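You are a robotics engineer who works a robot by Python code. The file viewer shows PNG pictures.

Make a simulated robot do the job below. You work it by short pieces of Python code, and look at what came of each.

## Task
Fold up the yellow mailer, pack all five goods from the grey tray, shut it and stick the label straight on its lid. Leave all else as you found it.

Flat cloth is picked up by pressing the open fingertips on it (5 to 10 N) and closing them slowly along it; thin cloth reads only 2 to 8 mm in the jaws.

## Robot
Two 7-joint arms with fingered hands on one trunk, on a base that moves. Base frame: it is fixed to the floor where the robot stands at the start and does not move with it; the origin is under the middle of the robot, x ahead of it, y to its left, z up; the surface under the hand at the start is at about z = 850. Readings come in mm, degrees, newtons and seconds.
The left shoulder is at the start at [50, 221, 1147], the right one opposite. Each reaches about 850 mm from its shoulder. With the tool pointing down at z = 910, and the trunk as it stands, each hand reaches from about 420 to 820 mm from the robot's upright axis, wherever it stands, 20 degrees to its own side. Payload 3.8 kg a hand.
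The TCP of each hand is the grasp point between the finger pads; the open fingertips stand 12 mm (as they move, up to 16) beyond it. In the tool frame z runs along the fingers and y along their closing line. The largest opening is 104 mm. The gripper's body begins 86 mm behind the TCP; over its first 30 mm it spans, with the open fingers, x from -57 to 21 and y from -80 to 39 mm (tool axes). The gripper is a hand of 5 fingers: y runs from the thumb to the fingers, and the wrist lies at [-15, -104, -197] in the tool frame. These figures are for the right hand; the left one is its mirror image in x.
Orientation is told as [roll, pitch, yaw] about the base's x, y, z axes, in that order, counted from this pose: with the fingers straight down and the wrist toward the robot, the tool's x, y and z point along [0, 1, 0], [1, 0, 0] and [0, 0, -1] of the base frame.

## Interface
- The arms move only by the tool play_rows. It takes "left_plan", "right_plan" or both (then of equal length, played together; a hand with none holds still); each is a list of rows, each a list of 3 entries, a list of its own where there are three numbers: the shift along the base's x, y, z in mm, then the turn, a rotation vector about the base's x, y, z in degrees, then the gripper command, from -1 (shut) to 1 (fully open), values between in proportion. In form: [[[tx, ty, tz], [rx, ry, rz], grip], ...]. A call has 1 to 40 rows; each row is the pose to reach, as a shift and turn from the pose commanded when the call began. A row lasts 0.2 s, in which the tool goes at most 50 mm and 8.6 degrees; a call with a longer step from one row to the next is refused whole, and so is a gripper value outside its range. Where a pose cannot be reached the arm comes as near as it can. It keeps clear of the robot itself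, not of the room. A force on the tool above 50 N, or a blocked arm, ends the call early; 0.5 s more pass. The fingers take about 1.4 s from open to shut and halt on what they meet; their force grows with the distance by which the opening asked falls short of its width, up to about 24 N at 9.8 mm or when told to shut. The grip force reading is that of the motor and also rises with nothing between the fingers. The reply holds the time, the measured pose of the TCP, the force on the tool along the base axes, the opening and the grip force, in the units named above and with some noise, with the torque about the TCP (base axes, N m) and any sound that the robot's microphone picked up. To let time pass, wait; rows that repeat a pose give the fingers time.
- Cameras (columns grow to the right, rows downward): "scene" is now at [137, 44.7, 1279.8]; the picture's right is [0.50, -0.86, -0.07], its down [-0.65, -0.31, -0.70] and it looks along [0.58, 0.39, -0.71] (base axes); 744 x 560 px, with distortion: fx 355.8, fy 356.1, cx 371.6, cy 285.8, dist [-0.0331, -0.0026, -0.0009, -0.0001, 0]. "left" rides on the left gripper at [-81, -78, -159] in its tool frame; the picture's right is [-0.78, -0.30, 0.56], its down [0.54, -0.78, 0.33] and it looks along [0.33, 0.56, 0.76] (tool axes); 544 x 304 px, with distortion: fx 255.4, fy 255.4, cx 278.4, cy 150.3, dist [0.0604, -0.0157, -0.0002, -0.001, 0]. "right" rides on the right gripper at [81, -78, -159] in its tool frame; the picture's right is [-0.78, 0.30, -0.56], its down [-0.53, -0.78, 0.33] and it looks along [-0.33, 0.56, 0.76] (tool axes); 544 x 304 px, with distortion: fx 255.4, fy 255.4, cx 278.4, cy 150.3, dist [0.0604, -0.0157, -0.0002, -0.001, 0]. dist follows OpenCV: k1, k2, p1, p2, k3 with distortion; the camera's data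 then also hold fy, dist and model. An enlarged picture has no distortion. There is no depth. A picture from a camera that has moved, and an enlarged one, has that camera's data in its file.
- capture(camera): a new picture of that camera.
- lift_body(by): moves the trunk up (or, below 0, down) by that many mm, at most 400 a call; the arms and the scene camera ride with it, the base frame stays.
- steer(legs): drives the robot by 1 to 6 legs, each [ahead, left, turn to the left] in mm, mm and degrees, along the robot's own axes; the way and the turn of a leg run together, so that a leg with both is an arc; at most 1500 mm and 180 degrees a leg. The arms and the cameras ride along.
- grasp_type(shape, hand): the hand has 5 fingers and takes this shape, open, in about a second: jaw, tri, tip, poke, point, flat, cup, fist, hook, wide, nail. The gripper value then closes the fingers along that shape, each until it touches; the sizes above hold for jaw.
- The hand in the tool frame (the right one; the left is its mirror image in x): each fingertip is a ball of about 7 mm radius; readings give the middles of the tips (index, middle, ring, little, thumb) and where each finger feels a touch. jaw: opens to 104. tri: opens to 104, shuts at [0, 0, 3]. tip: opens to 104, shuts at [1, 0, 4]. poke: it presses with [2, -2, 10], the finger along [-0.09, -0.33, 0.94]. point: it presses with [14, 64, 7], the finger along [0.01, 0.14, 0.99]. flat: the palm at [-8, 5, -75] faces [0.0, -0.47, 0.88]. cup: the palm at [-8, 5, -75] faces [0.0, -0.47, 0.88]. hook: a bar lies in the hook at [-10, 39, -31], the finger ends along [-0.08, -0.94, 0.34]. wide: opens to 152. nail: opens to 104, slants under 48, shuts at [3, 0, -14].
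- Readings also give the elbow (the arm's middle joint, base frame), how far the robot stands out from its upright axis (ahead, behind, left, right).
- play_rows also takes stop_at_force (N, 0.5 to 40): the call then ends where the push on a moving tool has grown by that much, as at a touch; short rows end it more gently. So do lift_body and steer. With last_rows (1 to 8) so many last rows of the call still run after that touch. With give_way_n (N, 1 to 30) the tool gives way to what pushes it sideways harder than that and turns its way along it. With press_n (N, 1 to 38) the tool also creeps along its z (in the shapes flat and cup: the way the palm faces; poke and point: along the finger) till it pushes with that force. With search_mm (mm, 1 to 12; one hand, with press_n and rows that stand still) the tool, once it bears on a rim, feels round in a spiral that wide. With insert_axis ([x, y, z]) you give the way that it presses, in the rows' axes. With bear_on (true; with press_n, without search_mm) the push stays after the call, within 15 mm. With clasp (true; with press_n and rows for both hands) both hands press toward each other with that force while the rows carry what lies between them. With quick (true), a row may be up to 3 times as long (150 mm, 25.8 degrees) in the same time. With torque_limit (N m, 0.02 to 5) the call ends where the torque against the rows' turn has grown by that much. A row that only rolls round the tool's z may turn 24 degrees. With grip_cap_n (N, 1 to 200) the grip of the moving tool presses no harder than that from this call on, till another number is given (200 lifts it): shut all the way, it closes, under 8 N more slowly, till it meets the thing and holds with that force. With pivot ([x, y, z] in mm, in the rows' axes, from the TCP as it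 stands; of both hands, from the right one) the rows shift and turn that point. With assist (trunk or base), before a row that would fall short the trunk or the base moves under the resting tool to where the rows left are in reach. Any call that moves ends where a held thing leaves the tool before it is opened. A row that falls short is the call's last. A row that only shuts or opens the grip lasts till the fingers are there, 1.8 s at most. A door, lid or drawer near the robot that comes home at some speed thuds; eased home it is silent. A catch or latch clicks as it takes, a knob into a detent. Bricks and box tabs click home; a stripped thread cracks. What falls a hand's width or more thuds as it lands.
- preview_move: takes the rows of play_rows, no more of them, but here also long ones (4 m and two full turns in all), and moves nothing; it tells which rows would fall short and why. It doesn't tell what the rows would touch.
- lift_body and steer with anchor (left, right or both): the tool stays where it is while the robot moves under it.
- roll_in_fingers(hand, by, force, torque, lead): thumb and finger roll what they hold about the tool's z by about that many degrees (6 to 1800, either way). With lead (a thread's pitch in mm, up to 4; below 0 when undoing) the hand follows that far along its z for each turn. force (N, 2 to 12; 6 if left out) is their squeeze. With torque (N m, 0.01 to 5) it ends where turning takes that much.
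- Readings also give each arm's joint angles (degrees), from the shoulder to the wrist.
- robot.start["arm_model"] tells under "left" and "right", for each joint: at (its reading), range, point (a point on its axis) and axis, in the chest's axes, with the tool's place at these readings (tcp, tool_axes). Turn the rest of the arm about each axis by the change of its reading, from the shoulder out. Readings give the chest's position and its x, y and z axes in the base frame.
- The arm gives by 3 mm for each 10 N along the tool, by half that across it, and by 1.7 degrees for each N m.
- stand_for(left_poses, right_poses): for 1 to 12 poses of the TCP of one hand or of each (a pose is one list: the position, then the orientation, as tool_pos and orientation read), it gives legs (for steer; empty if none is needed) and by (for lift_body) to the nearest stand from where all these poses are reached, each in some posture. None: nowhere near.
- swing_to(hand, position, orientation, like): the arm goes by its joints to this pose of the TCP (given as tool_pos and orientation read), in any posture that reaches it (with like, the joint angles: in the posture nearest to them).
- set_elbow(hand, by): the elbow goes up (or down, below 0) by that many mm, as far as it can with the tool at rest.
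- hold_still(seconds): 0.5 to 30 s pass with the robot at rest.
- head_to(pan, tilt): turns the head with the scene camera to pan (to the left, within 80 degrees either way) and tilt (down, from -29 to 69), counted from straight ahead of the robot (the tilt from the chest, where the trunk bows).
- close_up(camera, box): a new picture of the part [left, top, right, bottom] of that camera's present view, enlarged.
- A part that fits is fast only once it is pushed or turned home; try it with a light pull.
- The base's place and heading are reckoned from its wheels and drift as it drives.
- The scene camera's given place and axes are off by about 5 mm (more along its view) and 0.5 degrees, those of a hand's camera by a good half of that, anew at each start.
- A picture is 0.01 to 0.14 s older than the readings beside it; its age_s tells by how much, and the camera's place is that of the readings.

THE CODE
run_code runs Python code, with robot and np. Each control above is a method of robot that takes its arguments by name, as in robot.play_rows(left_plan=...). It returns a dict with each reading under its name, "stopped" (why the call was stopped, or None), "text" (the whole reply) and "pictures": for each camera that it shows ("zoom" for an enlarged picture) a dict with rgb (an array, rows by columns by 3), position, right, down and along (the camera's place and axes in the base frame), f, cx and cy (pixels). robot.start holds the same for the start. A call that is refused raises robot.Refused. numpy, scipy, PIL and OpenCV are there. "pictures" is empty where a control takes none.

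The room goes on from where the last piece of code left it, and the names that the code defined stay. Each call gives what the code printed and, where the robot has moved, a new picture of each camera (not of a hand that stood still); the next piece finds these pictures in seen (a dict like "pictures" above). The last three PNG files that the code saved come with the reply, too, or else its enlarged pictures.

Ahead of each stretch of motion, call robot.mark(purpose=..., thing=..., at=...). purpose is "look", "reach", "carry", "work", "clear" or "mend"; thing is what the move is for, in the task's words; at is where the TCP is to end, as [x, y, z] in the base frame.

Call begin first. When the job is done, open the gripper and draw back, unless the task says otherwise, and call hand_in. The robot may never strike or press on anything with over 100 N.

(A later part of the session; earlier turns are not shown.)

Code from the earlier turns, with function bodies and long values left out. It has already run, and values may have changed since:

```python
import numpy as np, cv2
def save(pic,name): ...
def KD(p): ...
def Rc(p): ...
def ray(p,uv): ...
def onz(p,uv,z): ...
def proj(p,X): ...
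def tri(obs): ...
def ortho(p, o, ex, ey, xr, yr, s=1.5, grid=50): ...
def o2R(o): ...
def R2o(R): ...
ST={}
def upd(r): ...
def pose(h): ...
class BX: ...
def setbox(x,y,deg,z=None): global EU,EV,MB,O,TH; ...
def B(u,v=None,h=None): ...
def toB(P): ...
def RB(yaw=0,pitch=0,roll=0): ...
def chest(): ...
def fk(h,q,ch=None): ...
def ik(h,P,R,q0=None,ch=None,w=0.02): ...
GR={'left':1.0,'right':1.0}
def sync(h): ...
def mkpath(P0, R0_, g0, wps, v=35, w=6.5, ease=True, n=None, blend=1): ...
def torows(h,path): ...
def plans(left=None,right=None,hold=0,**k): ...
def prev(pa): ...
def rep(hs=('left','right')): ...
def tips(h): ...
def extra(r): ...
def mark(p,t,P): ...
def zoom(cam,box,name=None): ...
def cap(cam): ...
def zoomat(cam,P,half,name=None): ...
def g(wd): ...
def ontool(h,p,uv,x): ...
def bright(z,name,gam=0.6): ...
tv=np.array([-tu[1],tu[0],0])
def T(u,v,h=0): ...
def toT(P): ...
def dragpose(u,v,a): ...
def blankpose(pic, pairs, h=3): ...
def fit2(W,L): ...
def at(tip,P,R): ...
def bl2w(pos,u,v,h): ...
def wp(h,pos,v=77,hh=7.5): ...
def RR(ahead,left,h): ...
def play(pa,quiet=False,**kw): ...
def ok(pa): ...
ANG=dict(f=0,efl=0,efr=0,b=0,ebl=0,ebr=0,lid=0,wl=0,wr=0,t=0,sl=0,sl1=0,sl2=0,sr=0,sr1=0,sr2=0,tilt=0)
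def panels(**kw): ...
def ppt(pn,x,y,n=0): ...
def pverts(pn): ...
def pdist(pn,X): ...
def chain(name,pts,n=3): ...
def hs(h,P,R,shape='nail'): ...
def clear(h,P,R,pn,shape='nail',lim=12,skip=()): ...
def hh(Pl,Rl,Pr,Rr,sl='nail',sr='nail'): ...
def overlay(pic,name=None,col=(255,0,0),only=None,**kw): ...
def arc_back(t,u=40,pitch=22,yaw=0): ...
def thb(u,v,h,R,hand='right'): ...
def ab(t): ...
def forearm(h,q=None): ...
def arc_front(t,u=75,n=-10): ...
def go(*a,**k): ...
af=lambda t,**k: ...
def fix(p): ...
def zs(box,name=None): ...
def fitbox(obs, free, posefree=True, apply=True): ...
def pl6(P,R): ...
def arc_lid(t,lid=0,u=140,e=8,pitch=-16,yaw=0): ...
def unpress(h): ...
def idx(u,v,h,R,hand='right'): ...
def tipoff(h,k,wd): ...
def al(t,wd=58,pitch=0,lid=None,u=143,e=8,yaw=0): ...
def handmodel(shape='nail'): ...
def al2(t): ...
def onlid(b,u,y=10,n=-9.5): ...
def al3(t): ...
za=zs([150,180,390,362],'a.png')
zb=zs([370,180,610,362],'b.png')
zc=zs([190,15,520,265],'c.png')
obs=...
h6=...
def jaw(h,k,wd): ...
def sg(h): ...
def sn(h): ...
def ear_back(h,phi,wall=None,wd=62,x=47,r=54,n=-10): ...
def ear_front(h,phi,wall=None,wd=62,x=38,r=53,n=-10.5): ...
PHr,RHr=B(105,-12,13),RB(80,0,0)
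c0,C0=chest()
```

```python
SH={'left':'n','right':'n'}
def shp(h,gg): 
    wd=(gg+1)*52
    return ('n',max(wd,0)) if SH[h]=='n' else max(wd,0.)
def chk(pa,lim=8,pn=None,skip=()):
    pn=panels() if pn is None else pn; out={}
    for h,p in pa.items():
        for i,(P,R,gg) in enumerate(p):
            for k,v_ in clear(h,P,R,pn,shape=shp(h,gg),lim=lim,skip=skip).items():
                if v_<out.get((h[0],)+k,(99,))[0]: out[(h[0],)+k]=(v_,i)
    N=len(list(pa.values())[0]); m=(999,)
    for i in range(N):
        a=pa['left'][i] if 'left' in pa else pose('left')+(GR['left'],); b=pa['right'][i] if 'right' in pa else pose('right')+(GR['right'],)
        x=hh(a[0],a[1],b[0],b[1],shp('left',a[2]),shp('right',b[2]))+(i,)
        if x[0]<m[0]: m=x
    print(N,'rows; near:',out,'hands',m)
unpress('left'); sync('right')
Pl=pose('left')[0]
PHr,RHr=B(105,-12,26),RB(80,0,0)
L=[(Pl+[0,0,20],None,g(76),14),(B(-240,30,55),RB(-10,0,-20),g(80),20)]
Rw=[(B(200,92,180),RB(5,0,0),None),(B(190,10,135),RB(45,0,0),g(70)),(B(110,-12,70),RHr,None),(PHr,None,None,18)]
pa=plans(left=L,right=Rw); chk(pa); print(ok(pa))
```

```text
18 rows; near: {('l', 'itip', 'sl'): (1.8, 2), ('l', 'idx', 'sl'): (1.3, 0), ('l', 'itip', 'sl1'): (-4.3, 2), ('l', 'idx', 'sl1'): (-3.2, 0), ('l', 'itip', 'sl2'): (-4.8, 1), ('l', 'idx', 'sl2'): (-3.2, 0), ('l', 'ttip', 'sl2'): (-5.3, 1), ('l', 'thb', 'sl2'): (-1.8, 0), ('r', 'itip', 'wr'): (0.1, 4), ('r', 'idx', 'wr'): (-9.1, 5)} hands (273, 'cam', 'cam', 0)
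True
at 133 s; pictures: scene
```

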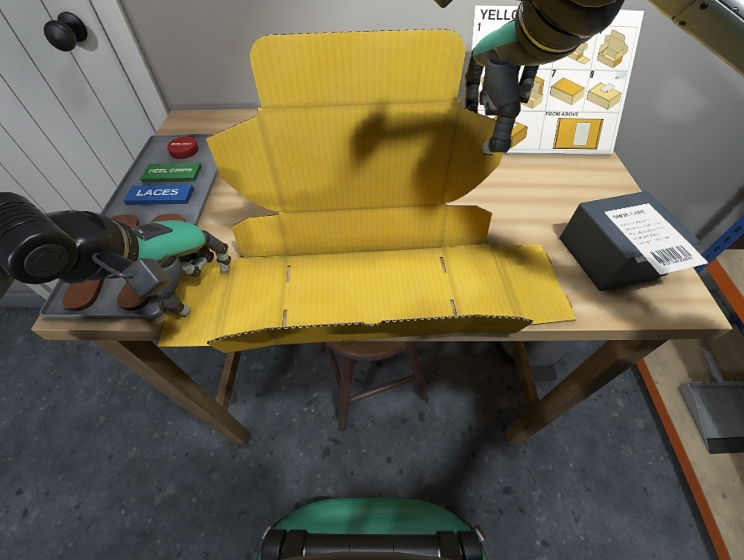

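```python
Rw=[(B(203,92,182),None,None),(B(203,25,160),RB(5,0,0),None),(B(160,-10,115),RB(50,0,0),g(70)),(B(108,-12,60),RHr,None),(B(105,-12,20),None,None,18)]
pa=plans(right=Rw); chk(pa)
mark('reach','yellow mailer',B(105,-12,13))
go(right=Rw)
go(right=[(None,None,None)],hold=5,press_n=20,bear_on=True); print(tips('right')[[0,4]])
unpress('left'); Pl=pose('left')[0]
mark('reach','yellow mailer',B(-235,35,60))
go(left=[(Pl+[0,0,22],None,g(78),14),(B(-240,30,65),RB(-8,0,-25),1.0,22)])
r=upd(robot.grasp_type(shape='jaw',hand='left')); extra(r); SH['left']='j'; GR['left']=1.0; sync('left'); rep(); print(ST['left_fingertips'])
```

```text
20 rows; near: {('r', 'ttip', 'sr'): (7.7, 19)} hands (229, 'cam', 'idx', 16)
  > left_still pressing with: 24
  > left_touch: [[-1.9, 45.7, 9.9], -, -, -, [3.5, -42.2, 10.6]]
  > right joints allow a turn about the tool's z of: [170.0, -160.0]
right uvh [108.1 -12.9  18.1] ypr [79.8 -0.   0.2] F [ 0.5 -0.2 -0.1] w 70.3 gf 0.0 q [63, 56, -63, 113, 92, -64, -36]
  > left_mean force: [0.17, 3.02, 22.54]
  > left_still pressing with: 24
  > left_touch: [[-2.2, 45.5, 8.7], -, -, -, [3.1, -43.5, 10.0]]
  > right_mean force: [-0.92, -1.18, 15.07]
  > right_still pressing with: 20
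  > right_touch: [[3.1, 44.6, 11.4], -, -, -, [2.4, -48.1, 10.2]]
  > right joints allow a turn about the tool's z of: [170.0, -160.0]
right uvh [106.4 -11.7  12.7] ypr [79.8  0.3 -0.3] F [ 2.2 -1.2 19.8] w 70.8 gf 0.1 q [62, 55, -63, 113, 92, -63, -36]
[[ 65.4  -4.6   9.5]
 [149.  -18.1  10.4]]
  > right_still pressing with: 20
  > right_touch: [[3.5, 45.7, 9.2], -, -, -, [3.4, -48.0, 9.6]]
  > left joints allow a turn about the tool's z of: [200.0, -140.0]
left uvh [-240.1   31.2   64.2] ypr [ -8.   -0.1 -25.4] F [ 0.4 -0.4 -0.1] w 98.7 gf 0.1 q [2, 48, 12, 127, 65, -73, 28]
  > right_still pressing with: 20
  > right_touch: [[3.0, 47.3, 11.4], -, -, -, [3.1, -48.2, 10.3]]
left uvh [-239.7   31.    64.4] ypr [ -8.   -0.1 -25.4] F [-0.9 -0.   0.2] w 96.9 gf 0.0 q [2, 48, 12, 127, 65, -73, 28]
right uvh [106.3 -11.4  12.7] ypr [79.7  0.3 -0.1] F [ 4.  -4.8 21.4] w 71.4 gf 0.0 q [62, 55, -63, 113, 92, -63, -36]
[[-5.9, 58.2, 2.7], [11.2, 56.8, 3.9], [29.0, 51.4, 2.0], [43.4, 44.8, -14.5], [0.1, -59.0, 1.7]]
at 144 s; pictures: scene, right, left
```

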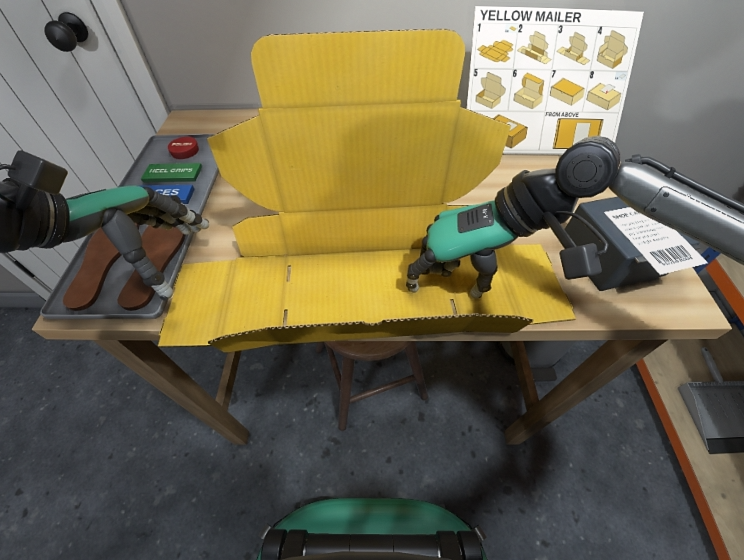

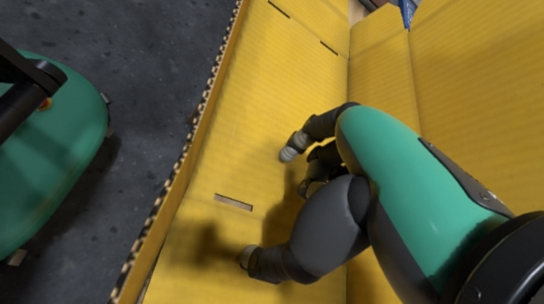

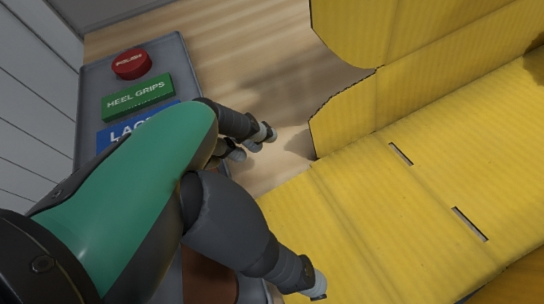

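```python
def ear_back(h,phi,wall=None,wd=62,r=54,n=-10):
    s=sg(h); k='eb'+sn(h); b0=ANG['b']
    if wall is None: wall=b0+np.interp(phi,[0,30,60,90,120,150],[0,8,9,3,-6,-13])
    x=np.interp(phi,[0,30,110],[46,45,32])
    pn=panels(**{k:phi,'b':wall}); c=ppt(pn[k],x,r,n)
    roll=s*np.interp(phi,[0,30,100,150],[42,38,8,4]); pitch=np.interp(phi,[0,90,150],[0,2,14])
    R=RB(s*np.interp(phi,[40,110],[0,8]),pitch,roll); return at(jaw(h,'i',wd),B(c),R),R,g(wd),pn
phis=(0,15,30,45,60,75,90,105,120,135,152)
for phi in phis:
    P,R,gg,pn=ear_back('left',phi); print(phi,toB(P),clear('left',P,R,pn,shape=62,lim=6))
e0=ear_back('left',0,r=88,n=-17); e1=ear_back('left',0,r=56,n=-15)
W=[e0[:3],e1[:3]+(16,)]
pa=plans(left=W); chk(pa)
W2=W+[ear_back('left',p)[:3]+(13,) for p in phis]
pa=plans(left=W2); print(len(pa['left']),ok(pa))
```

```text
0 [-179.5   54.7   44.4] {('itip', 'ebl'): 3.2, ('fin', 'ebl'): 3.6}
15 [-180.3   37.4   46.8] {('itip', 'ebl'): 3.2}
30 [-177.3   20.2   47. ] {('itip', 'ebl'): 3.2}
45 [-171.3    7.    45.5] {('itip', 'ebl'): 3.1}
60 [-162.8   -3.9   43.7] {('itip', 'ebl'): 3.1}
75 [-151.8   -9.4   44.6] {('itip', 'ebl'): 3.0}
90 [-139.1  -11.6   45.7] {('itip', 'ebl'): 3.0, ('fin', 'ebl'): 4.6}
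105 [-125.7   -9.1   45.6] {('itip', 'ebl'): 2.9, ('fin', 'ebl'): 3.1}
120 [-112.    -2.8   45.6] {('itip', 'ebl'): 2.9, ('fin', 'ebl'): 4.0}
135 [-99.1   6.3  43.9] {('itip', 'ebl'): 2.9, ('fin', 'ebl'): 5.7}
152 [-87.2  19.6  39.3] {('itip', 'ebl'): 2.8}
7 rows; near: {} hands (213, 'ttip', 'idx', 6)
19 True
at 146 s; pictures: scene
```

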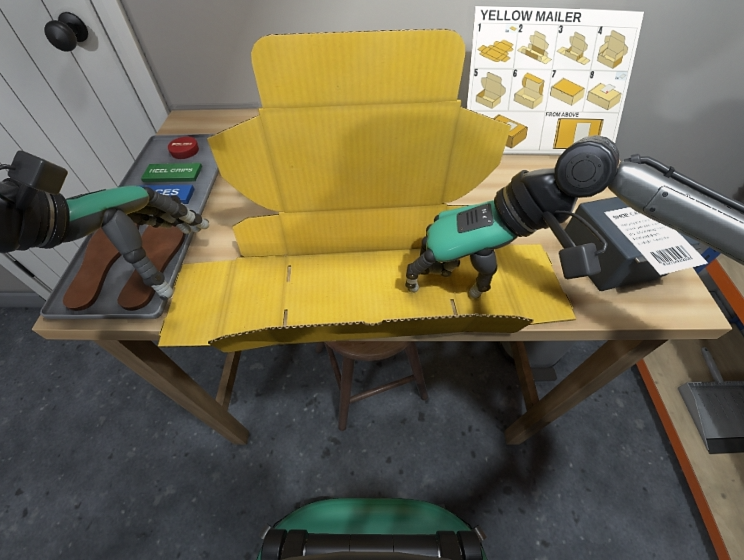

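```python
mark('work','yellow mailer',W2[-1][0])
go(left=W2,hold=3)
print(tips('left'))
P,R,gg,pn=ear_back('left',152)
z=zs([150,60,520,360]); overlay(z,'a.png',ebl=150,b=66)
```

```text
> left_mean force: [-0.5, -0.15, 0.42]
  > left_touch: [[-9.4, 41.4, 12.6], -, -, -, -]
  > right_mean force: [-1.35, -2.23, 20.39]
  > right_still pressing with: 20
  > right_touch: [[3.0, 45.2, 10.1], -, -, -, [2.5, -44.5, 9.9]]
  > left joints allow a turn about the tool's z of: [250.0, -70.0]
left uvh [-85.9  19.3  39.5] ypr [-8.2 14.3 -4.1] F [-0.7  0.2  0.6] w 62.5 gf 0.0 q [21, 36, -35, 138, 6, -83, 48]
[[ -74.8   57.    44.7]
 [ -90.7   58.9   43.6]
 [-107.9   60.9   46.9]
 [-123.    62.2   58.1]
 [ -90.7  -17.9   27.3]]
at 152 s; pictures: scene, left, a.png
```

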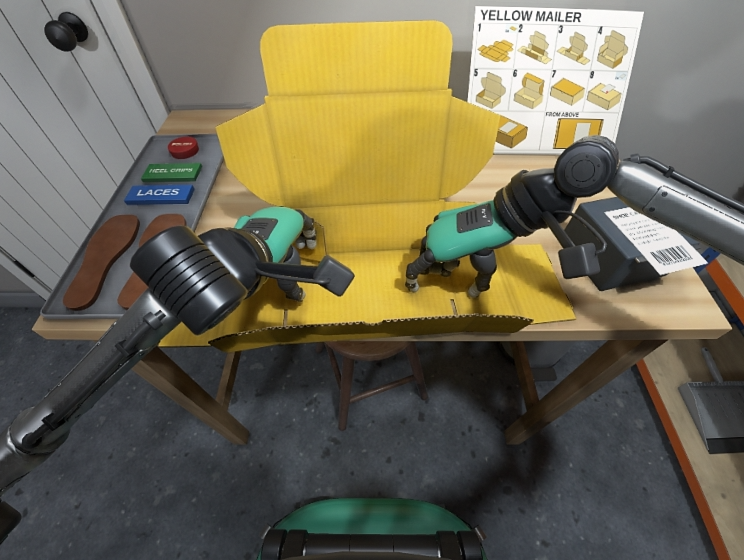

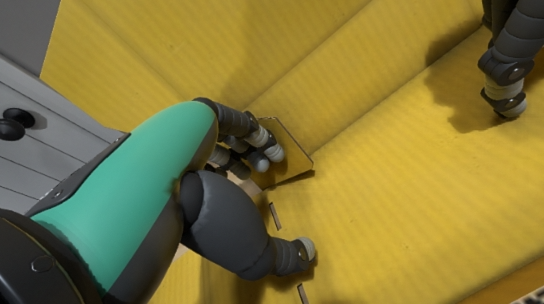

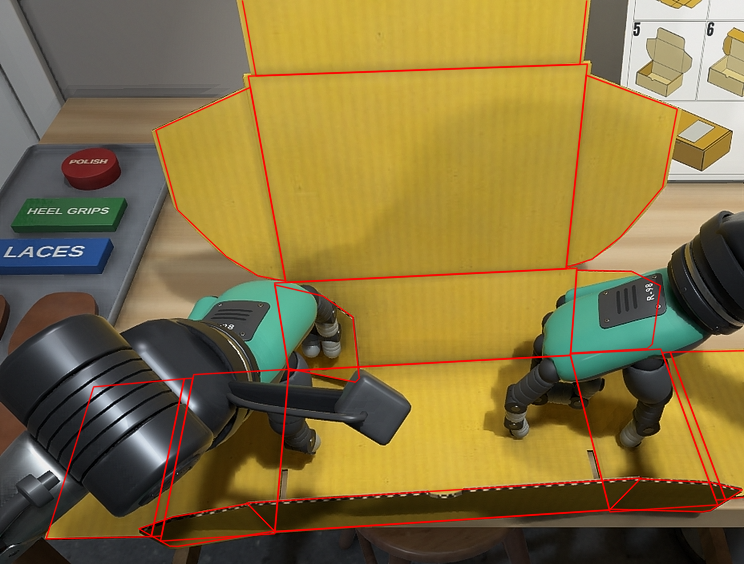

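```python
def ear_front(h,phi,wall=None,wd=75,x=38,r=53,n=-10.5):
    s=sg(h); k='ef'+sn(h)
    if wall is None: wall=ANG['f']+np.interp(phi,[-5,30,60,90,120,150],[0,9,10,3,-6,-12])
    pn=panels(**{k:phi,'f':wall}); c=ppt(pn[k],x,r,n)
    R=RB(s*np.interp(phi,[0,90,150],[72,82,92]),40,0); return at(jaw(h,'t',wd),B(c),R),R,g(wd),pn
ANG['ebl']=80
fph=(-5,12,28,45,60,75,90,105,120,135,152)
for phi in fph:
    P,R,gg,pn=ear_front('left',phi); print(phi,toB(P),clear('left',P,R,pn,shape=75,lim=9),hh(P,R,*pose('right'),75,('n',70)))
back=[ear_back('left',p)[:3]+(20,) for p in(135,115,95,75,62)]
f0=ear_front('left',-5,n=-22); f1=ear_front('left',-5,n=-22,x=105)
tr=[(B(-185,-10,105),RB(-30,15,-10),g(70)),(f1[0]+[0,0,0],f1[1],f1[2]),f0[:3]+(22,)]
pa=plans(left=back+tr); chk({'left':pa['left'][6:]}); print(ok(pa))
pa=plans(left=back+tr+[ear_front('left',p)[:3]+(13,) for p in fph]); print(len(pa['left']),ok(pa))
```

```text
-5 [-139.1  -88.1   66.8] {('ttip', 'efl'): 2.9, ('thb', 'efl'): 1.0} (155, 'itip', 'idx')
12 [-141.   -70.6   71.1] {('ttip', 'efl'): 2.9, ('thb', 'efl'): 6.8} (152, 'itip', 'idx')
28 [-138.4  -54.1   72.8] {('ttip', 'efl'): 2.8} (146, 'itip', 'idx')
45 [-131.4  -40.    73.7] {('ttip', 'efl'): 2.8} (136, 'itip', 'idx')
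60 [-121.8  -30.1   74.2] {('ttip', 'efl'): 2.8} (126, 'itip', 'idx')
75 [-109.9  -25.8   77.5] {('ttip', 'efl'): 2.8} (115, 'itip', 'idx')
90 [-96.4 -25.1  80.9] {('ttip', 'efl'): 2.8} (104, 'itip', 'idx')
105 [-82.2 -29.5  84.5] {('ttip', 'efl'): 2.8} (93, 'itip', 'idx')
120 [-68.2 -37.6  86.7] {('ttip', 'efl'): 2.8} (84, 'itip', 'idx')
135 [-55.6 -47.7  86. ] {('ttip', 'efl'): 2.9} (75, 'itip', 'idx')
152 [-43.8 -61.6  82.6] {('ttip', 'efl'): 3.0} (67, 'itip', 'idx')
16 rows; near: {} hands (158, 'itip', 'idx', 15)
PREVIEW left hand would fall short: row 13, 14, 15, 16, 17, 18 (row 13: joint 4 at its end (1 is at the shoulder); short by 11.0 mm and 3.0 degrees; another posture of the arm reaches the last pose; with assist the robot looks for a place from which the rows are in reach)
left fingertips at the last pose, as now bent (base frame): [[237.0, 324.0, 936.0], [251.0, 335.0, 936.0], [263.0, 347.0, 939.0], [271.0, 360.0, 950.0], [206.0, 375.0, 887.0]]
False
PREVIEW left hand would fall short: row 13, 14, 15, 16, 17, 18 (row 13: joint 4 at its end (1 is at the shoulder); short by 16.0 mm and 6.0 degrees; another posture of the arm reaches the last pose; with assist the robot looks for a place from which the rows are in reach)
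left fingertips at the last pose, as now bent (base frame): [[294.0, 245.0, 954.0], [310.0, 250.0, 954.0], [326.0, 257.0, 958.0], [337.0, 267.0, 968.0], [281.0, 303.0, 905.0]]
35 False
at 152 s; pictures: scene
```

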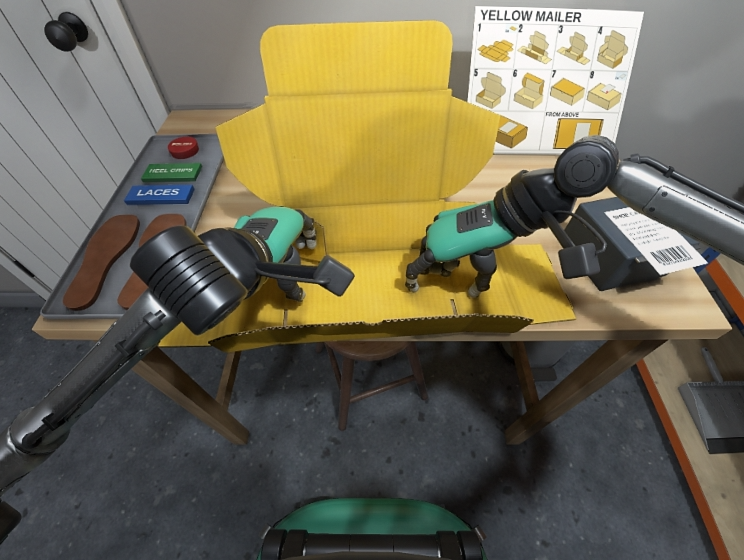

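```python
def ear_front(h,phi,wall=None,wd=75,x=38,r=53,n=-10.5):
    s=sg(h); k='ef'+sn(h)
    if wall is None: wall=ANG['f']+np.interp(phi,[-5,30,60,90,120,150],[0,9,10,3,-6,-12])
    pn=panels(**{k:phi,'f':wall}); c=ppt(pn[k],x,r,n)
    R=RB(s*np.interp(phi,[0,90,150],[80,85,92]),40,0); return at(jaw(h,'t',wd),B(c),R),R,g(wd),pn
for phi in fph[:3]:
    P,R,gg,pn=ear_front('left',phi); print(phi,toB(P),clear('left',P,R,pn,shape=75,lim=9))
f0=ear_front('left',-5,n=-20); f1=ear_front('left',-5,n=-14,r=105,x=42)
tr=[(B(-180,5,62),RB(-35,12,-12),g(68)),(B(-195,-25,78),RB(-78,36,0),g(75)),f1[:3],f0[:3]+(22,)]
pa=plans(left=back+tr); chk({'left':pa['left'][6:]}); print(ok(pa))
W=back+tr+[ear_front('left',p)[:3]+(13,) for p in fph]
pa=plans(left=W); print(len(pa['left']),ok(pa))
```

```text
-5 [-138.   -92.5   66.8] {('ttip', 'efl'): 2.9, ('thb', 'efl'): -1.4}
12 [-140.1  -74.7   71.1] {('ttip', 'efl'): 2.9, ('thb', 'efl'): 4.7}
28 [-137.7  -57.7   72.8] {('ttip', 'efl'): 2.8}
18 rows; near: {('l', 'thb', 'efl'): (6.8, 17)} hands (157, 'itip', 'idx', 17)
True
37 True
at 152 s; pictures: scene
```

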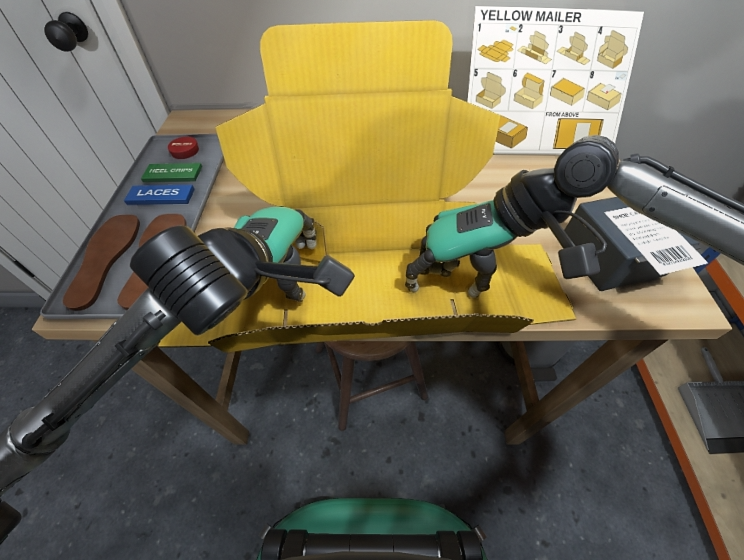

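```python
mark('reach','yellow mailer',f0[0])
go(left=back+tr); print(tips('left')[[0,4]],toB(ST['left_elbow']))
z=zs([150,160,420,370]); overlay(z,'a.png')
```

```text
> right_still pressing with: 20
  > right_touch: [[3.4, 44.8, 10.3], -, -, -, [1.8, -43.9, 10.1]]
  > left joints allow a turn about the tool's z of: [160.0, -30.0]
left uvh [-135.6 -102.5   62.8] ypr [-79.9  40.1  -0.3] F [0.6 0.5 0.1] w 73.6 gf 0.0 q [-19, 35, 16, 133, 108, -69, -66]
[[ -99.4 -102.1   88.5]
 [-168.2 -108.    31.8]] [-421.3 -433.9   72.3]
at 157 s; pictures: scene, left, a.png
```

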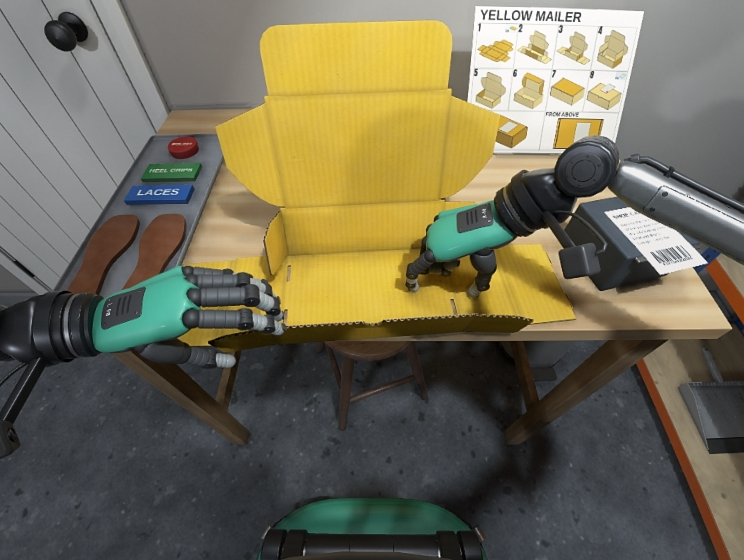

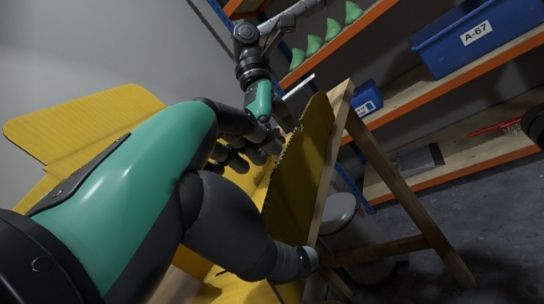

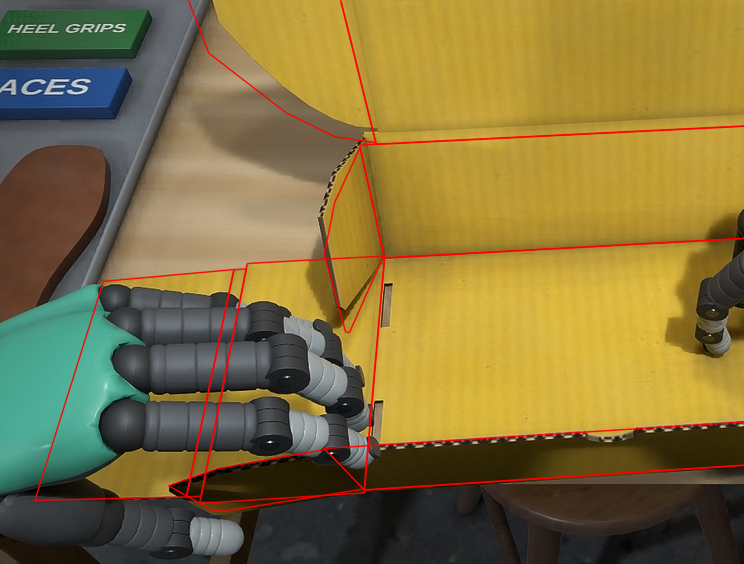

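```python
ANG['b']=70
def ear_front(h,phi,wall=None,wd=None,x=None,r=54,n=-10.5):
    s=sg(h); k='ef'+sn(h)
    if x is None: x=np.interp(phi,[0,70,150],[36,22,19])
    if wd is None: wd=np.interp(phi,[0,60],[80,100])
    if wall is None: wall=ANG['f']+np.interp(phi,[-5,30,60,90,120,150],[0,8,8,5,1,-2])
    pn=panels(**{k:phi,'f':wall}); c=ppt(pn[k],x,r,n)
    R=RB(s*np.interp(phi,[0,90,150],[80,85,92]),40,0); return at(jaw(h,'t',wd),B(c),R),R,g(wd),pn
for phi in fph:
    P,R,gg,pn=ear_front('left',phi); print(phi,toB(P),clear('left',P,R,pn,shape=(gg+1)*52,lim=9),hh(P,R,*pose('right'),(gg+1)*52,('n',70)))
W=[ear_front('left',p)[:3] for p in fph]
mark('work','yellow mailer',W[-1][0])
go(left=W,v=13,hold=3); print(tips('left')[[0,4]])
z=zs([200,200,440,382]); overlay(z,'a.png',efl=150,f=74)
```

```text
-5 [-137.1  -91.8   66.4] {('ttip', 'efl'): 2.9, ('thb', 'efl'): -1.3} (152, 'itip', 'idx')
12 [-137.6  -73.5   69.7] {('ttip', 'efl'): 2.9, ('thb', 'efl'): 4.7} (146, 'itip', 'idx')
28 [-133.1  -56.2   70.1] {('ttip', 'efl'): 2.8} (136, 'itip', 'idx')
45 [-123.9  -41.4   70. ] {('ttip', 'efl'): 2.8} (122, 'itip', 'idx')
60 [-112.4  -30.7   69.7] {('ttip', 'efl'): 2.8} (109, 'itip', 'idx')
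75 [-100.4  -24.    69.6] {('ttip', 'efl'): 2.8} (97, 'itip', 'idx')
90 [-86.7 -20.7  70.9] {('ttip', 'efl'): 2.8} (85, 'itip', 'idx')
105 [-72.3 -22.1  72.3] {('ttip', 'efl'): 2.8} (73, 'itip', 'idx')
120 [-58.1 -27.2  72.8] {('ttip', 'efl'): 2.8} (62, 'itip', 'idx')
135 [-45.3 -35.4  71.9] {('ttip', 'efl'): 2.9} (53, 'itip', 'idx')
152 [-33.3 -47.9  69.3] {('ttip', 'efl'): 2.9} (44, 'itip', 'idx')
  > left_mean force: [0.43, 0.4, 0.32]
  > left_touch: [-, -, -, -, [-7.2, -50.2, 4.7]]
  > right_mean force: [-1.73, -2.75, 20.81]
  > right_still pressing with: 20
  > right_touch: [[3.5, 45.4, 9.8], -, -, -, [2.2, -44.4, 10.4]]
  > left joints allow a turn about the tool's z of: [150.0, -70.0]
left uvh [-30.7 -49.4  70.9] ypr [-91.7  40.1  -0.2] F [-1.   0.5  0.2] w 90.9 gf 0.0 q [14, 33, -14, 119, 101, -68, -59]
[[ 14.7 -56.9 105.4]
 [-69.1 -49.1  34.9]]
at 162 s; pictures: scene, left, a.png
```

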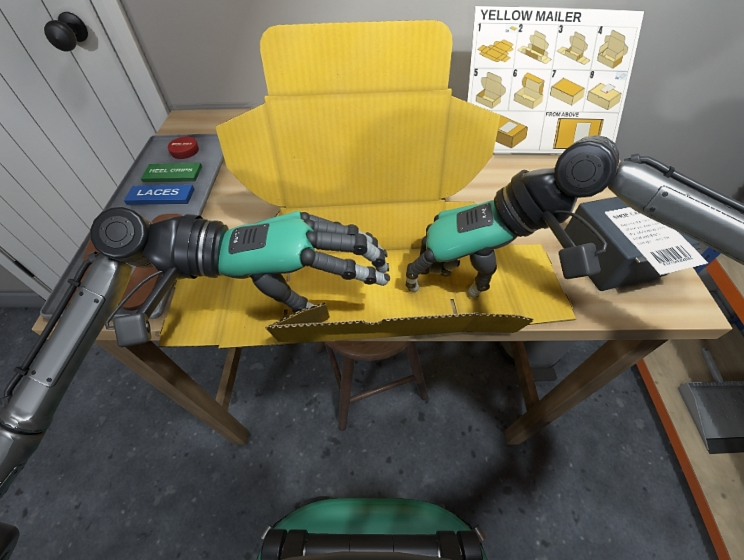

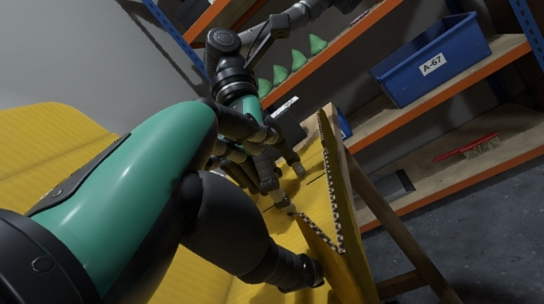

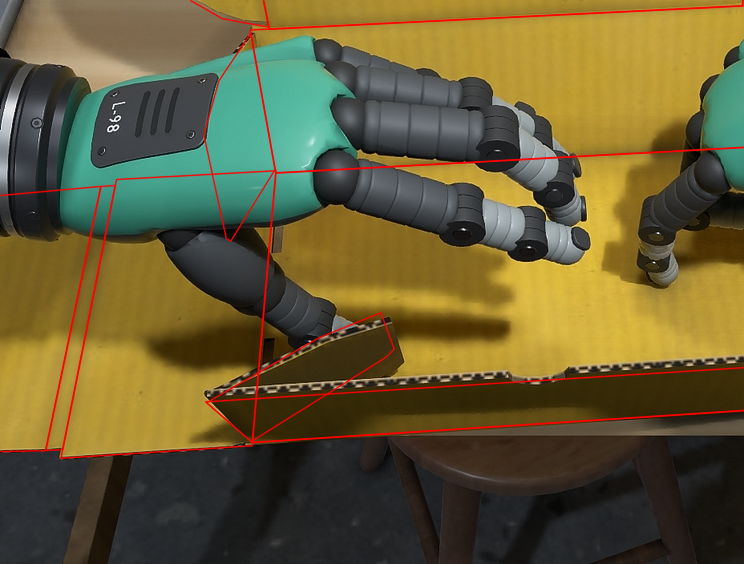

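```python
ANG.update(efl=80,f=77)
h7=r'''
def sideA(h,a,b,vv=-56,y=60,wd=73,pitch=52,yaw=None,dn=0):
    s=sg(h); k='s'+sn(h); pn=panels(**{k:a,k+'1':b/2,k+'2':b/2})
    gam=np.radians(max(90-pitch-(a+b),0)); n=-((72.5-y)*np.tan(gam)+(7.8+1.5*min(gam*3,1))/np.cos(gam)+2.5)+dn
    c=ppt(pn[k+'2'],vv,y,n); yaw=np.interp(a,[10,80],[72,86]) if yaw is None else yaw
    R=RB(s*yaw,pitch,0); return at(jaw(h,'t',wd),B(c),R),R,g(wd),pn
def two(h,tp,fp,vv):
    # thumb and finger-ball points as (|u|,h)
    s=sg(h); d=np.array([tp[0]-fp[0],fp[1]-tp[1]]); pitch=np.degrees(np.arctan2(d[1],d[0])); wd=np.hypot(*d)-15.1
    R=RB(s*90,pitch,0); return at(jaw(h,'t',wd),B(s*tp[0],vv,tp[1]),R),R,g(wd)
def sideC(h,beta,vv=-14,d=53):
    t=np.radians(beta); hx=np.interp(beta,[-90,0,50],[112,113.5,116]); hz=np.interp(beta,[-90,0,50],[80,84,86])
    fp=(hx-d*np.cos(t)+10*np.sin(t),hz+d*np.sin(t)+10*np.cos(t))
    tp=(129.5,np.interp(beta,[-75,-45,0,50],[32,40,50,56]))
    b=90-beta; k='s'+sn(h)
    return two(h,tp,fp,vv)+(panels(**{k:90,k+'1':b/2,k+'2':b/2,'ef'+sn(h):90,'eb'+sn(h):90}),)
'''
open('h7.py','w').write(h7); exec(h7)
AB=((0,0),(8,9),(18,18),(32,22),(48,24),(64,24),(78,24),(90,26),(90,45),(90,65),(90,85),(90,102))
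for a,b in AB:
    P,R,gg,pn=sideA('left',a,b); print(a,b,toB(P),clear('left',P,R,pn,shape=73,lim=7),hh(P,R,*pose('right'),73,('n',70)))
for be in(50,25,0,-25,-45,-65,-80,-90):
    P,R,gg,pn=sideC('left',be); print(be,toB(P),round((gg+1)*52),clear('left',P,R,pn,shape=(gg+1)*52,lim=7))
back=[ear_front('left',p)[:3]+(20,) for p in(135,115,95,75,60)]
a0=sideA('left',0,0,dn=-3)
R=a0[1]; out=at(jaw('left','t',73),B(-300,-62,-22),R); up=at(jaw('left','t',73),B(-298,-62,28),R); mid=at(jaw('left','t',73),B(-220,-45,36),RB(-78,45,0))
tr=[(mid,RB(-78,45,0),g(80)),(up,R,g(73)),(out,R,None,22),a0[:3]+(14,)]
pa=plans(left=back+tr); chk({'left':pa['left'][6:]}); print(ok(pa))
```

```text
0 0 [-240.1  -48.2   14.9] {('thb', 'sl2'): 5.2} (245, 'itip', 'idx')
8 9 [-241.6  -48.2   52.4] {('thb', 'sl2'): 6.2} (248, 'itip', 'idx')
18 18 [-230.3  -48.9   92.8] {('ttip', 'sl2'): 3.1} (245, 'itip', 'idx')
32 22 [-209.4  -50.1  127.8] {('ttip', 'sl2'): 2.5} (238, 'itip', 'idx')
48 24 [-178.2  -51.4  157.2] {('ttip', 'sl2'): 2.6} (225, 'itip', 'idx')
64 24 [-142.1  -52.8  175.9] {('ttip', 'sl2'): 2.6} (202, 'itip', 'palm')
78 24 [-107.4  -54.1  183.6] {('ttip', 'sl2'): 2.7} (176, 'itip', 'palm')
90 26 [-74.8 -54.2 182.7] {('ttip', 'sl2'): 2.7} (150, 'itip', 'palm')
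90 45 [-55.6 -54.2 173.6] {('ttip', 'sl2'): 2.8} (130, 'itip', 'palm')
90 65 [-39.7 -54.2 158. ] {('ttip', 'sl2'): 2.9} (108, 'itip', 'palm')
90 85 [-29.9 -54.2 138.1] {('ttip', 'sl2'): 3.0} (89, 'itip', 'palm')
90 102 [-27.2 -54.2 119.5] {('ttip', 'sl2'): 3.1, ('thb', 'sl2'): 5.9} (77, 'itip', 'palm')
50 [-111.7  -14.    95.9] 72 {('ttip', 'efl'): 3.2, ('ttip', 'sl'): 3.2, ('itip', 'sl2'): 0.3}
25 [-101.9  -14.    86.6] 71 {('ttip', 'efl'): 3.1, ('ttip', 'sl'): 3.1, ('itip', 'sl2'): -0.1}
0 [-96.1 -14.   74.2] 67 {('ttip', 'efl'): 3.0, ('ttip', 'sl'): 3.0, ('itip', 'sl2'): -0.1}
-25 [-95.8 -14.   59.4] 58 {('ttip', 'efl'): 3.0, ('ttip', 'sl'): 3.0, ('itip', 'sl2'): 0.3}
-45 [-99.1 -14.   48.3] 47 {('ttip', 'efl'): 3.0, ('ttip', 'sl'): 3.0, ('itip', 'sl2'): 0.8}
-65 [-105.1  -14.    38.5] 34 {('ttip', 'efl'): 3.0, ('thb', 'efl'): 6.8, ('ttip', 'sl'): 3.0, ('thb', 'sl'): 6.7, ('itip', 'sl2'): 1.5}
-80 [-110.9  -14.    33.5] 21 {('ttip', 'efl'): 3.0, ('thb', 'efl'): 4.3, ('ttip', 'sl'): 3.0, ('thb', 'sl'): 4.2, ('itip', 'sl2'): 2.2}
-90 [-115.1  -14.    31.9] 13 {('ttip', 'efl'): 3.0, ('thb', 'efl'): 1.4, ('ttip', 'sl'): 3.0, ('thb', 'sl'): 1.4, ('itip', 'sl2'): 2.6}
10 rows; near: {('l', 'thb', 'sl2'): (6.7, 9)} hands (167, 'itip', 'idx', 0)
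True
at 164 s; pictures: scene, left
```

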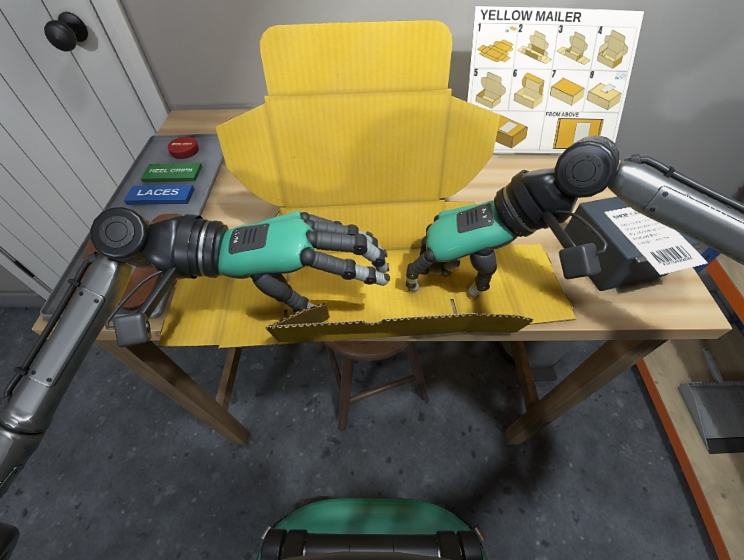

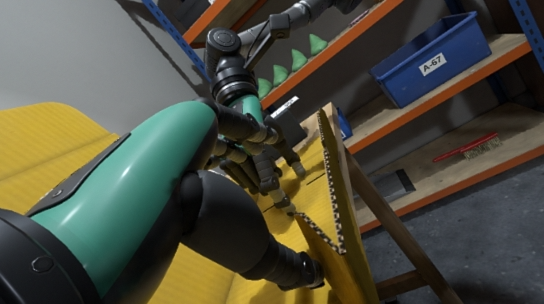

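```python
def boxdist(X,lo,hi): return np.linalg.norm(np.maximum(0,np.maximum(np.array(lo)-X,X-np.array(hi))),axis=1)
ROOM={'table':([-465,3,-35],[505,590,0]),'tray':([-465,22,0],[-286,470,22]),'disp':([305,60,0],[470,215,72]),'label':([335,15,60],[470,100,72])}
def room(pa,lim=10):
    out={}
    for h,p in pa.items():
        for i,(P,R,gg) in enumerate(p):
            nm,X,r=hs(h,P,R,shp(h,gg)); X=toT(B(X))
            for k,(lo,hi) in ROOM.items():
                d=boxdist(X,lo,hi)-r; j=d.argmin()
                if d[j]<min(lim,out.get((h[0],k),(99,))[0]): out[(h[0],k)]=(round(float(d[j]),1),nm[j],i)
    print('room',out)
room(pa); room(plans(left=back+tr+[sideA('left',a,b)[:3] for a,b in AB]))
mark('reach','yellow mailer',a0[0])
go(left=back+tr); print(tips('left')[[0,4]],toB(ST['left_elbow']))
z=zs([60,170,360,400]); overlay(z,'a.png')
```

```text
room {('l', 'table'): (6.6, 'ttip', 15)}
room {('l', 'table'): (6.6, 'ttip', 14)}
  > right_still pressing with: 20
  > right_touch: [[3.9, 45.4, 10.3], -, -, -, [1.8, -44.4, 10.0]]
  > left joints allow a turn about the tool's z of: [120.0, -70.0]
left uvh [-239.   -46.9   12.3] ypr [-72.2  52.1  -0. ] F [ 1.   0.6 -0.3] w 74.1 gf 0.1 q [-14, 28, 24, 106, 121, -80, -86]
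[[-208.2  -42.4   44.8]
 [-261.7  -54.6  -24.2]] [-392.7 -422.9   50.7]
at 167 s; pictures: scene, left, a.png
```

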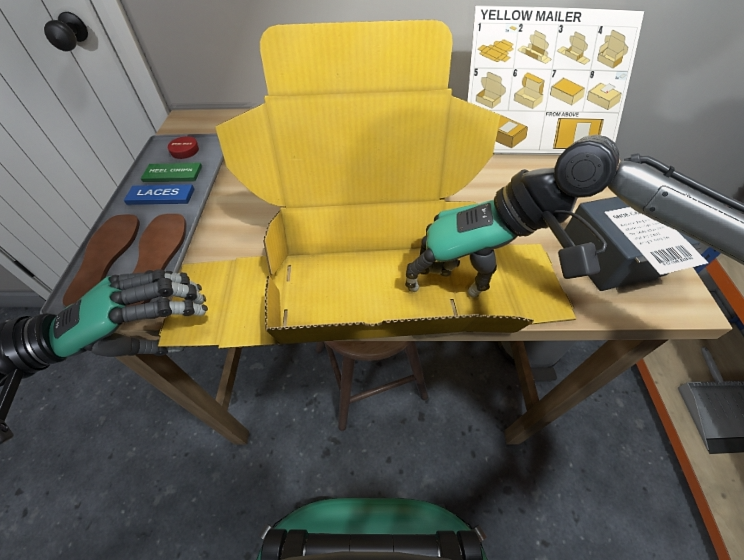

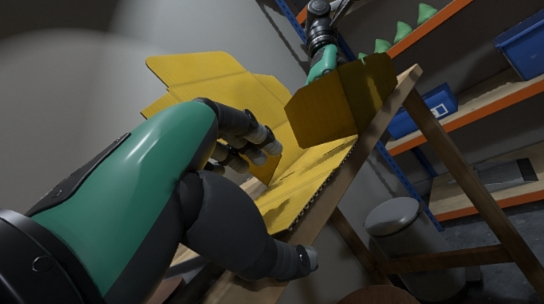

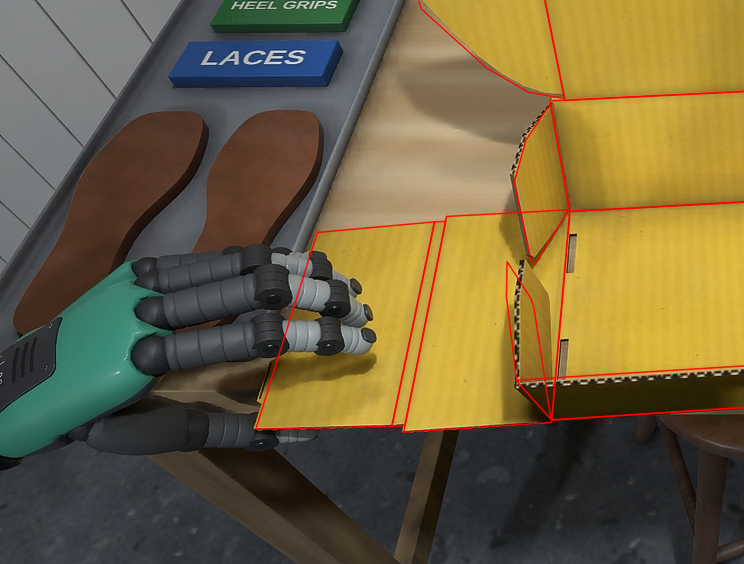

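```python
def vA(a): return float(np.interp(a,[0,4,8,32],[-54,-54,-48,-36]))
W=[sideA('left',a,b,vv=vA(a))[:3] for a,b in((4,4),)+AB[1:8]]
mark('work','yellow mailer',W[-1][0])
go(left=W,v=18,hold=3); print(tips('left')[[0,4]])
z=zs([150,130,450,360]); overlay(z,'a.png',sl=90,sl1=13,sl2=13,efl=90,ebl=90)
```

```text
> left_mean force: [0.08, 1.17, 0.3]
  > left_touch: [-, -, -, -, [-0.3, -41.8, 9.9]]
  > right_mean force: [-1.28, -1.9, 20.3]
  > right_still pressing with: 20
  > right_touch: [[2.8, 45.3, 10.1], -, -, -, [2.0, -43.5, 9.5]]
  > left joints allow a turn about the tool's z of: [150.0, -50.0]
left uvh [-75.4 -34.6 182.4] ypr [-85.7  51.9  -0.3] F [-0.9  0.7  0.6] w 76.2 gf 0.0 q [14, 38, -1, 124, 116, -63, -54]
[[-44.3 -37.5 214.8]
 [-98.9 -36.9 145.4]]
at 171 s; pictures: scene, left, a.png
```

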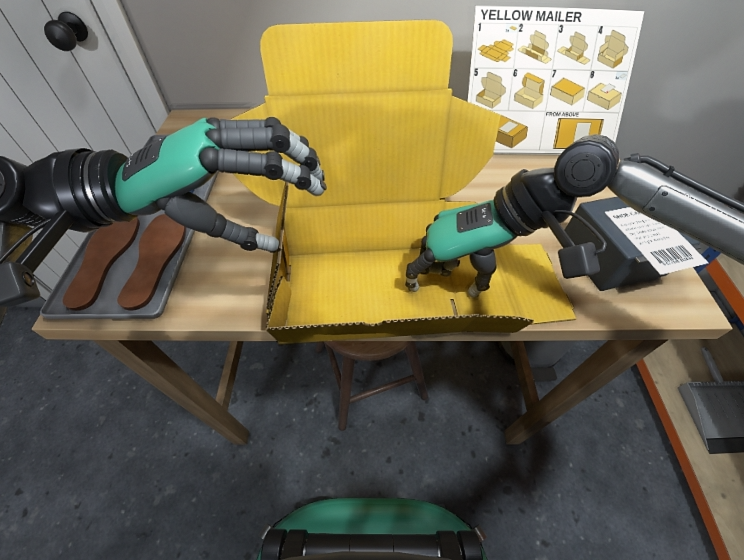

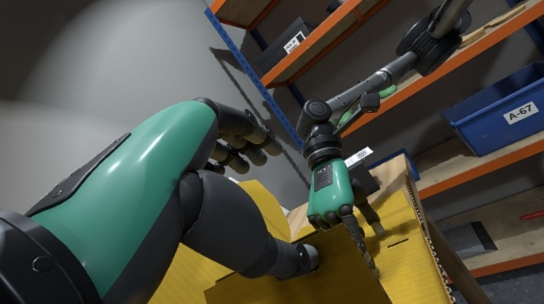

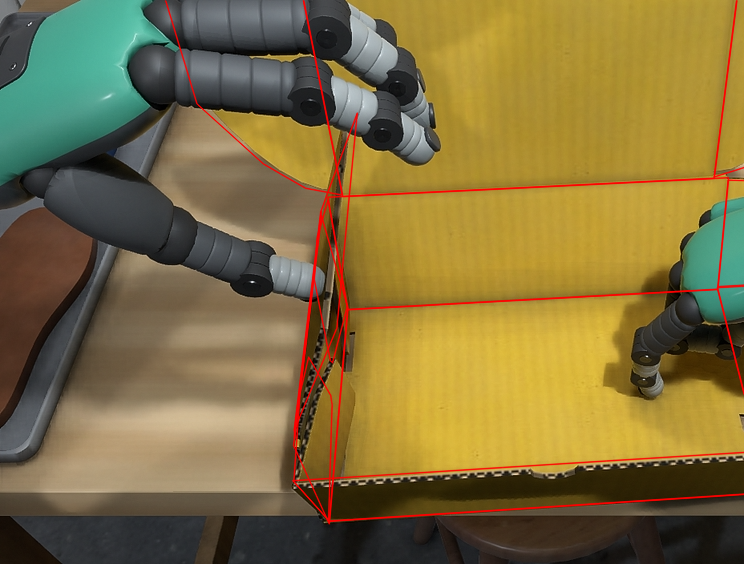

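```python
W=[sideA('left',90,b,vv=-33,y=58,pitch=p)[:3] for b,p in((40,52),(55,51),(70,50),(85,49),(100,48))]
mark('work','yellow mailer',W[-1][0])
go(left=W,v=14,hold=3); print(tips('left')[[0,4]])
z=zs([220,170,460,352],'b.png'); overlay(z,'a.png',sl=90,sl1=50,sl2=50,efl=90,ebl=90)
zr=zoom('right',[200,0,440,135],'c.png')
```

```text
> left_mean force: [-4.17, 3.94, 16.3]
  > left_touch: [-, -, -, -, [-4.4, -44.3, 12.0]]
  > right_mean force: [0.45, -2.41, 19.29]
  > right_still pressing with: 20
  > right_touch: [[2.7, 45.6, 10.6], -, -, -, [1.9, -43.7, 11.0]]
  > left joints allow a turn about the tool's z of: [150.0, -60.0]
left uvh [-28.7 -31.1 125.9] ypr [-85.7  47.8  -0.2] F [-3.  -3.2 18. ] w 74.6 gf 0.0 q [15, 36, -12, 122, 107, -59, -56]
[[  4.7 -33.9 156. ]
 [-52.3 -33.9  95.2]]
at 174 s; pictures: scene, left, b.png, a.png, c.png
```

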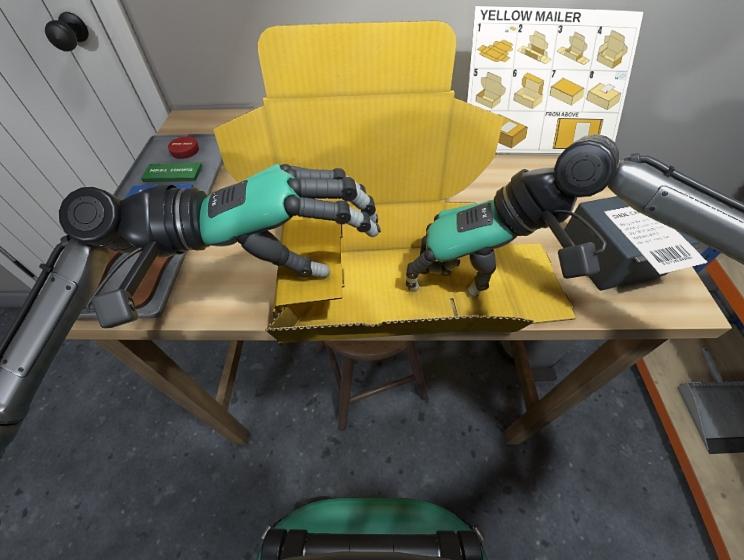

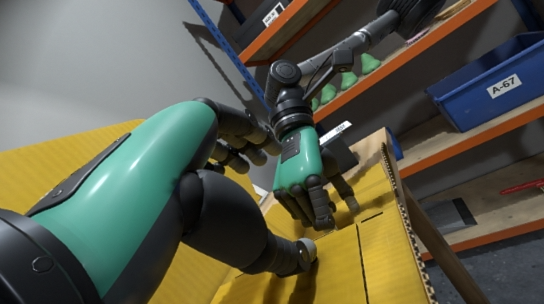

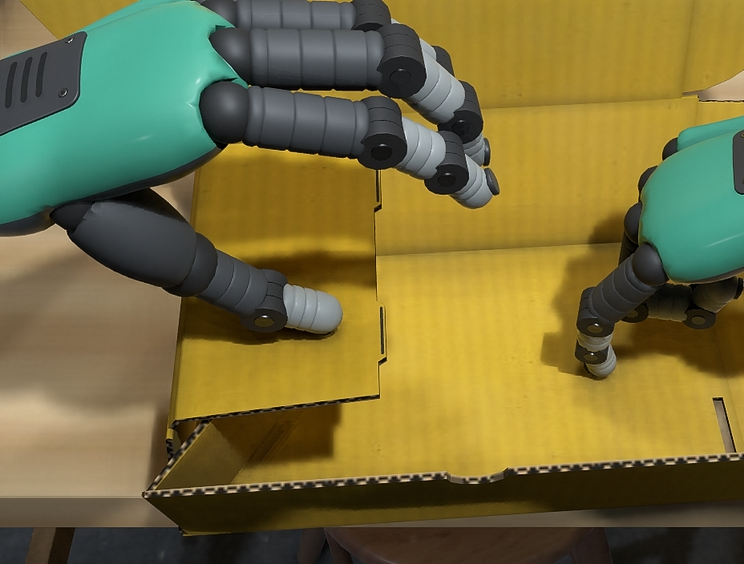

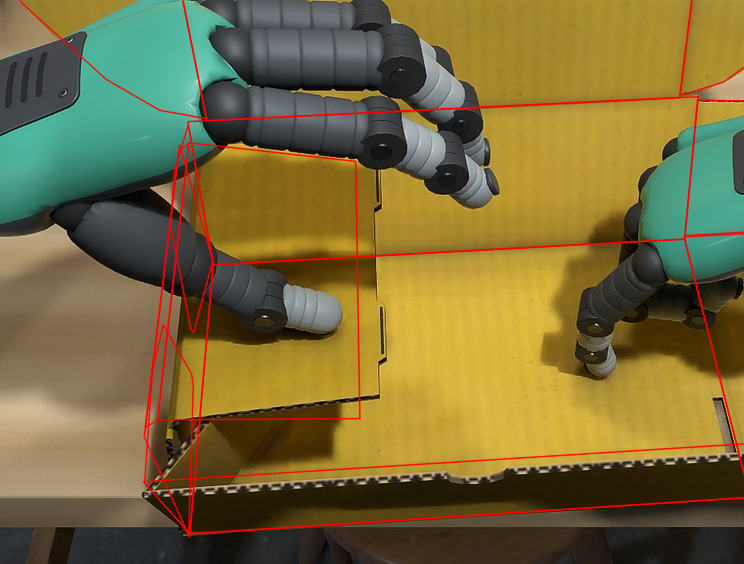

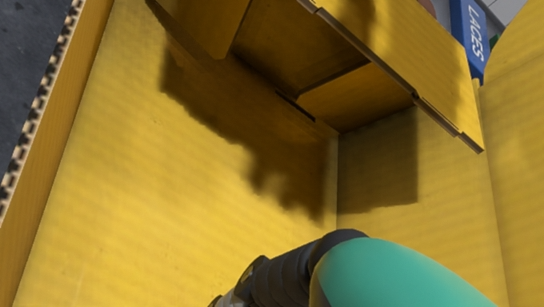

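```python
def tj(u,v,h,R,wd=73,hand='left'): return (at(jaw(hand,'t',wd),B(u,v,h),R),R,g(wd))
W=[tj(-56,-33,104,RB(-86,49,0))+(8,),tj(-70,-30,116,RB(-87,52,0))+(12,),tj(-90,-26,124,RB(-88,55,0))+(14,)]
mark('mend','yellow mailer',W[-1][0])
go(left=W,hold=2); print(tips('left')[[0,4]])
z=zs([220,170,460,352],'b.png')
zr=zoom('right',[200,0,440,135],'c.png')
```

```text
> left_mean force: [0.0, 0.23, 0.39]
  > left_touch: [-, -, -, -, [-3.3, -55.4, 8.6]]
  > right_mean force: [-1.26, -1.97, 20.5]
  > right_still pressing with: 20
  > right_touch: [[3.0, 44.8, 11.1], -, -, -, [3.3, -44.3, 9.4]]
  > left joints allow a turn about the tool's z of: [150.0, -50.0]
left uvh [-67. -26. 161.] ypr [-88.2  55.4   0.1] F [-0.6  0.5  0.3] w 75.1 gf 0.0 q [14, 34, -4, 119, 118, -65, -61]
[[-38.1 -30.3 195.2]
 [-96.  -26.  119.4]]
at 177 s; pictures: scene, left, b.png, c.png
```

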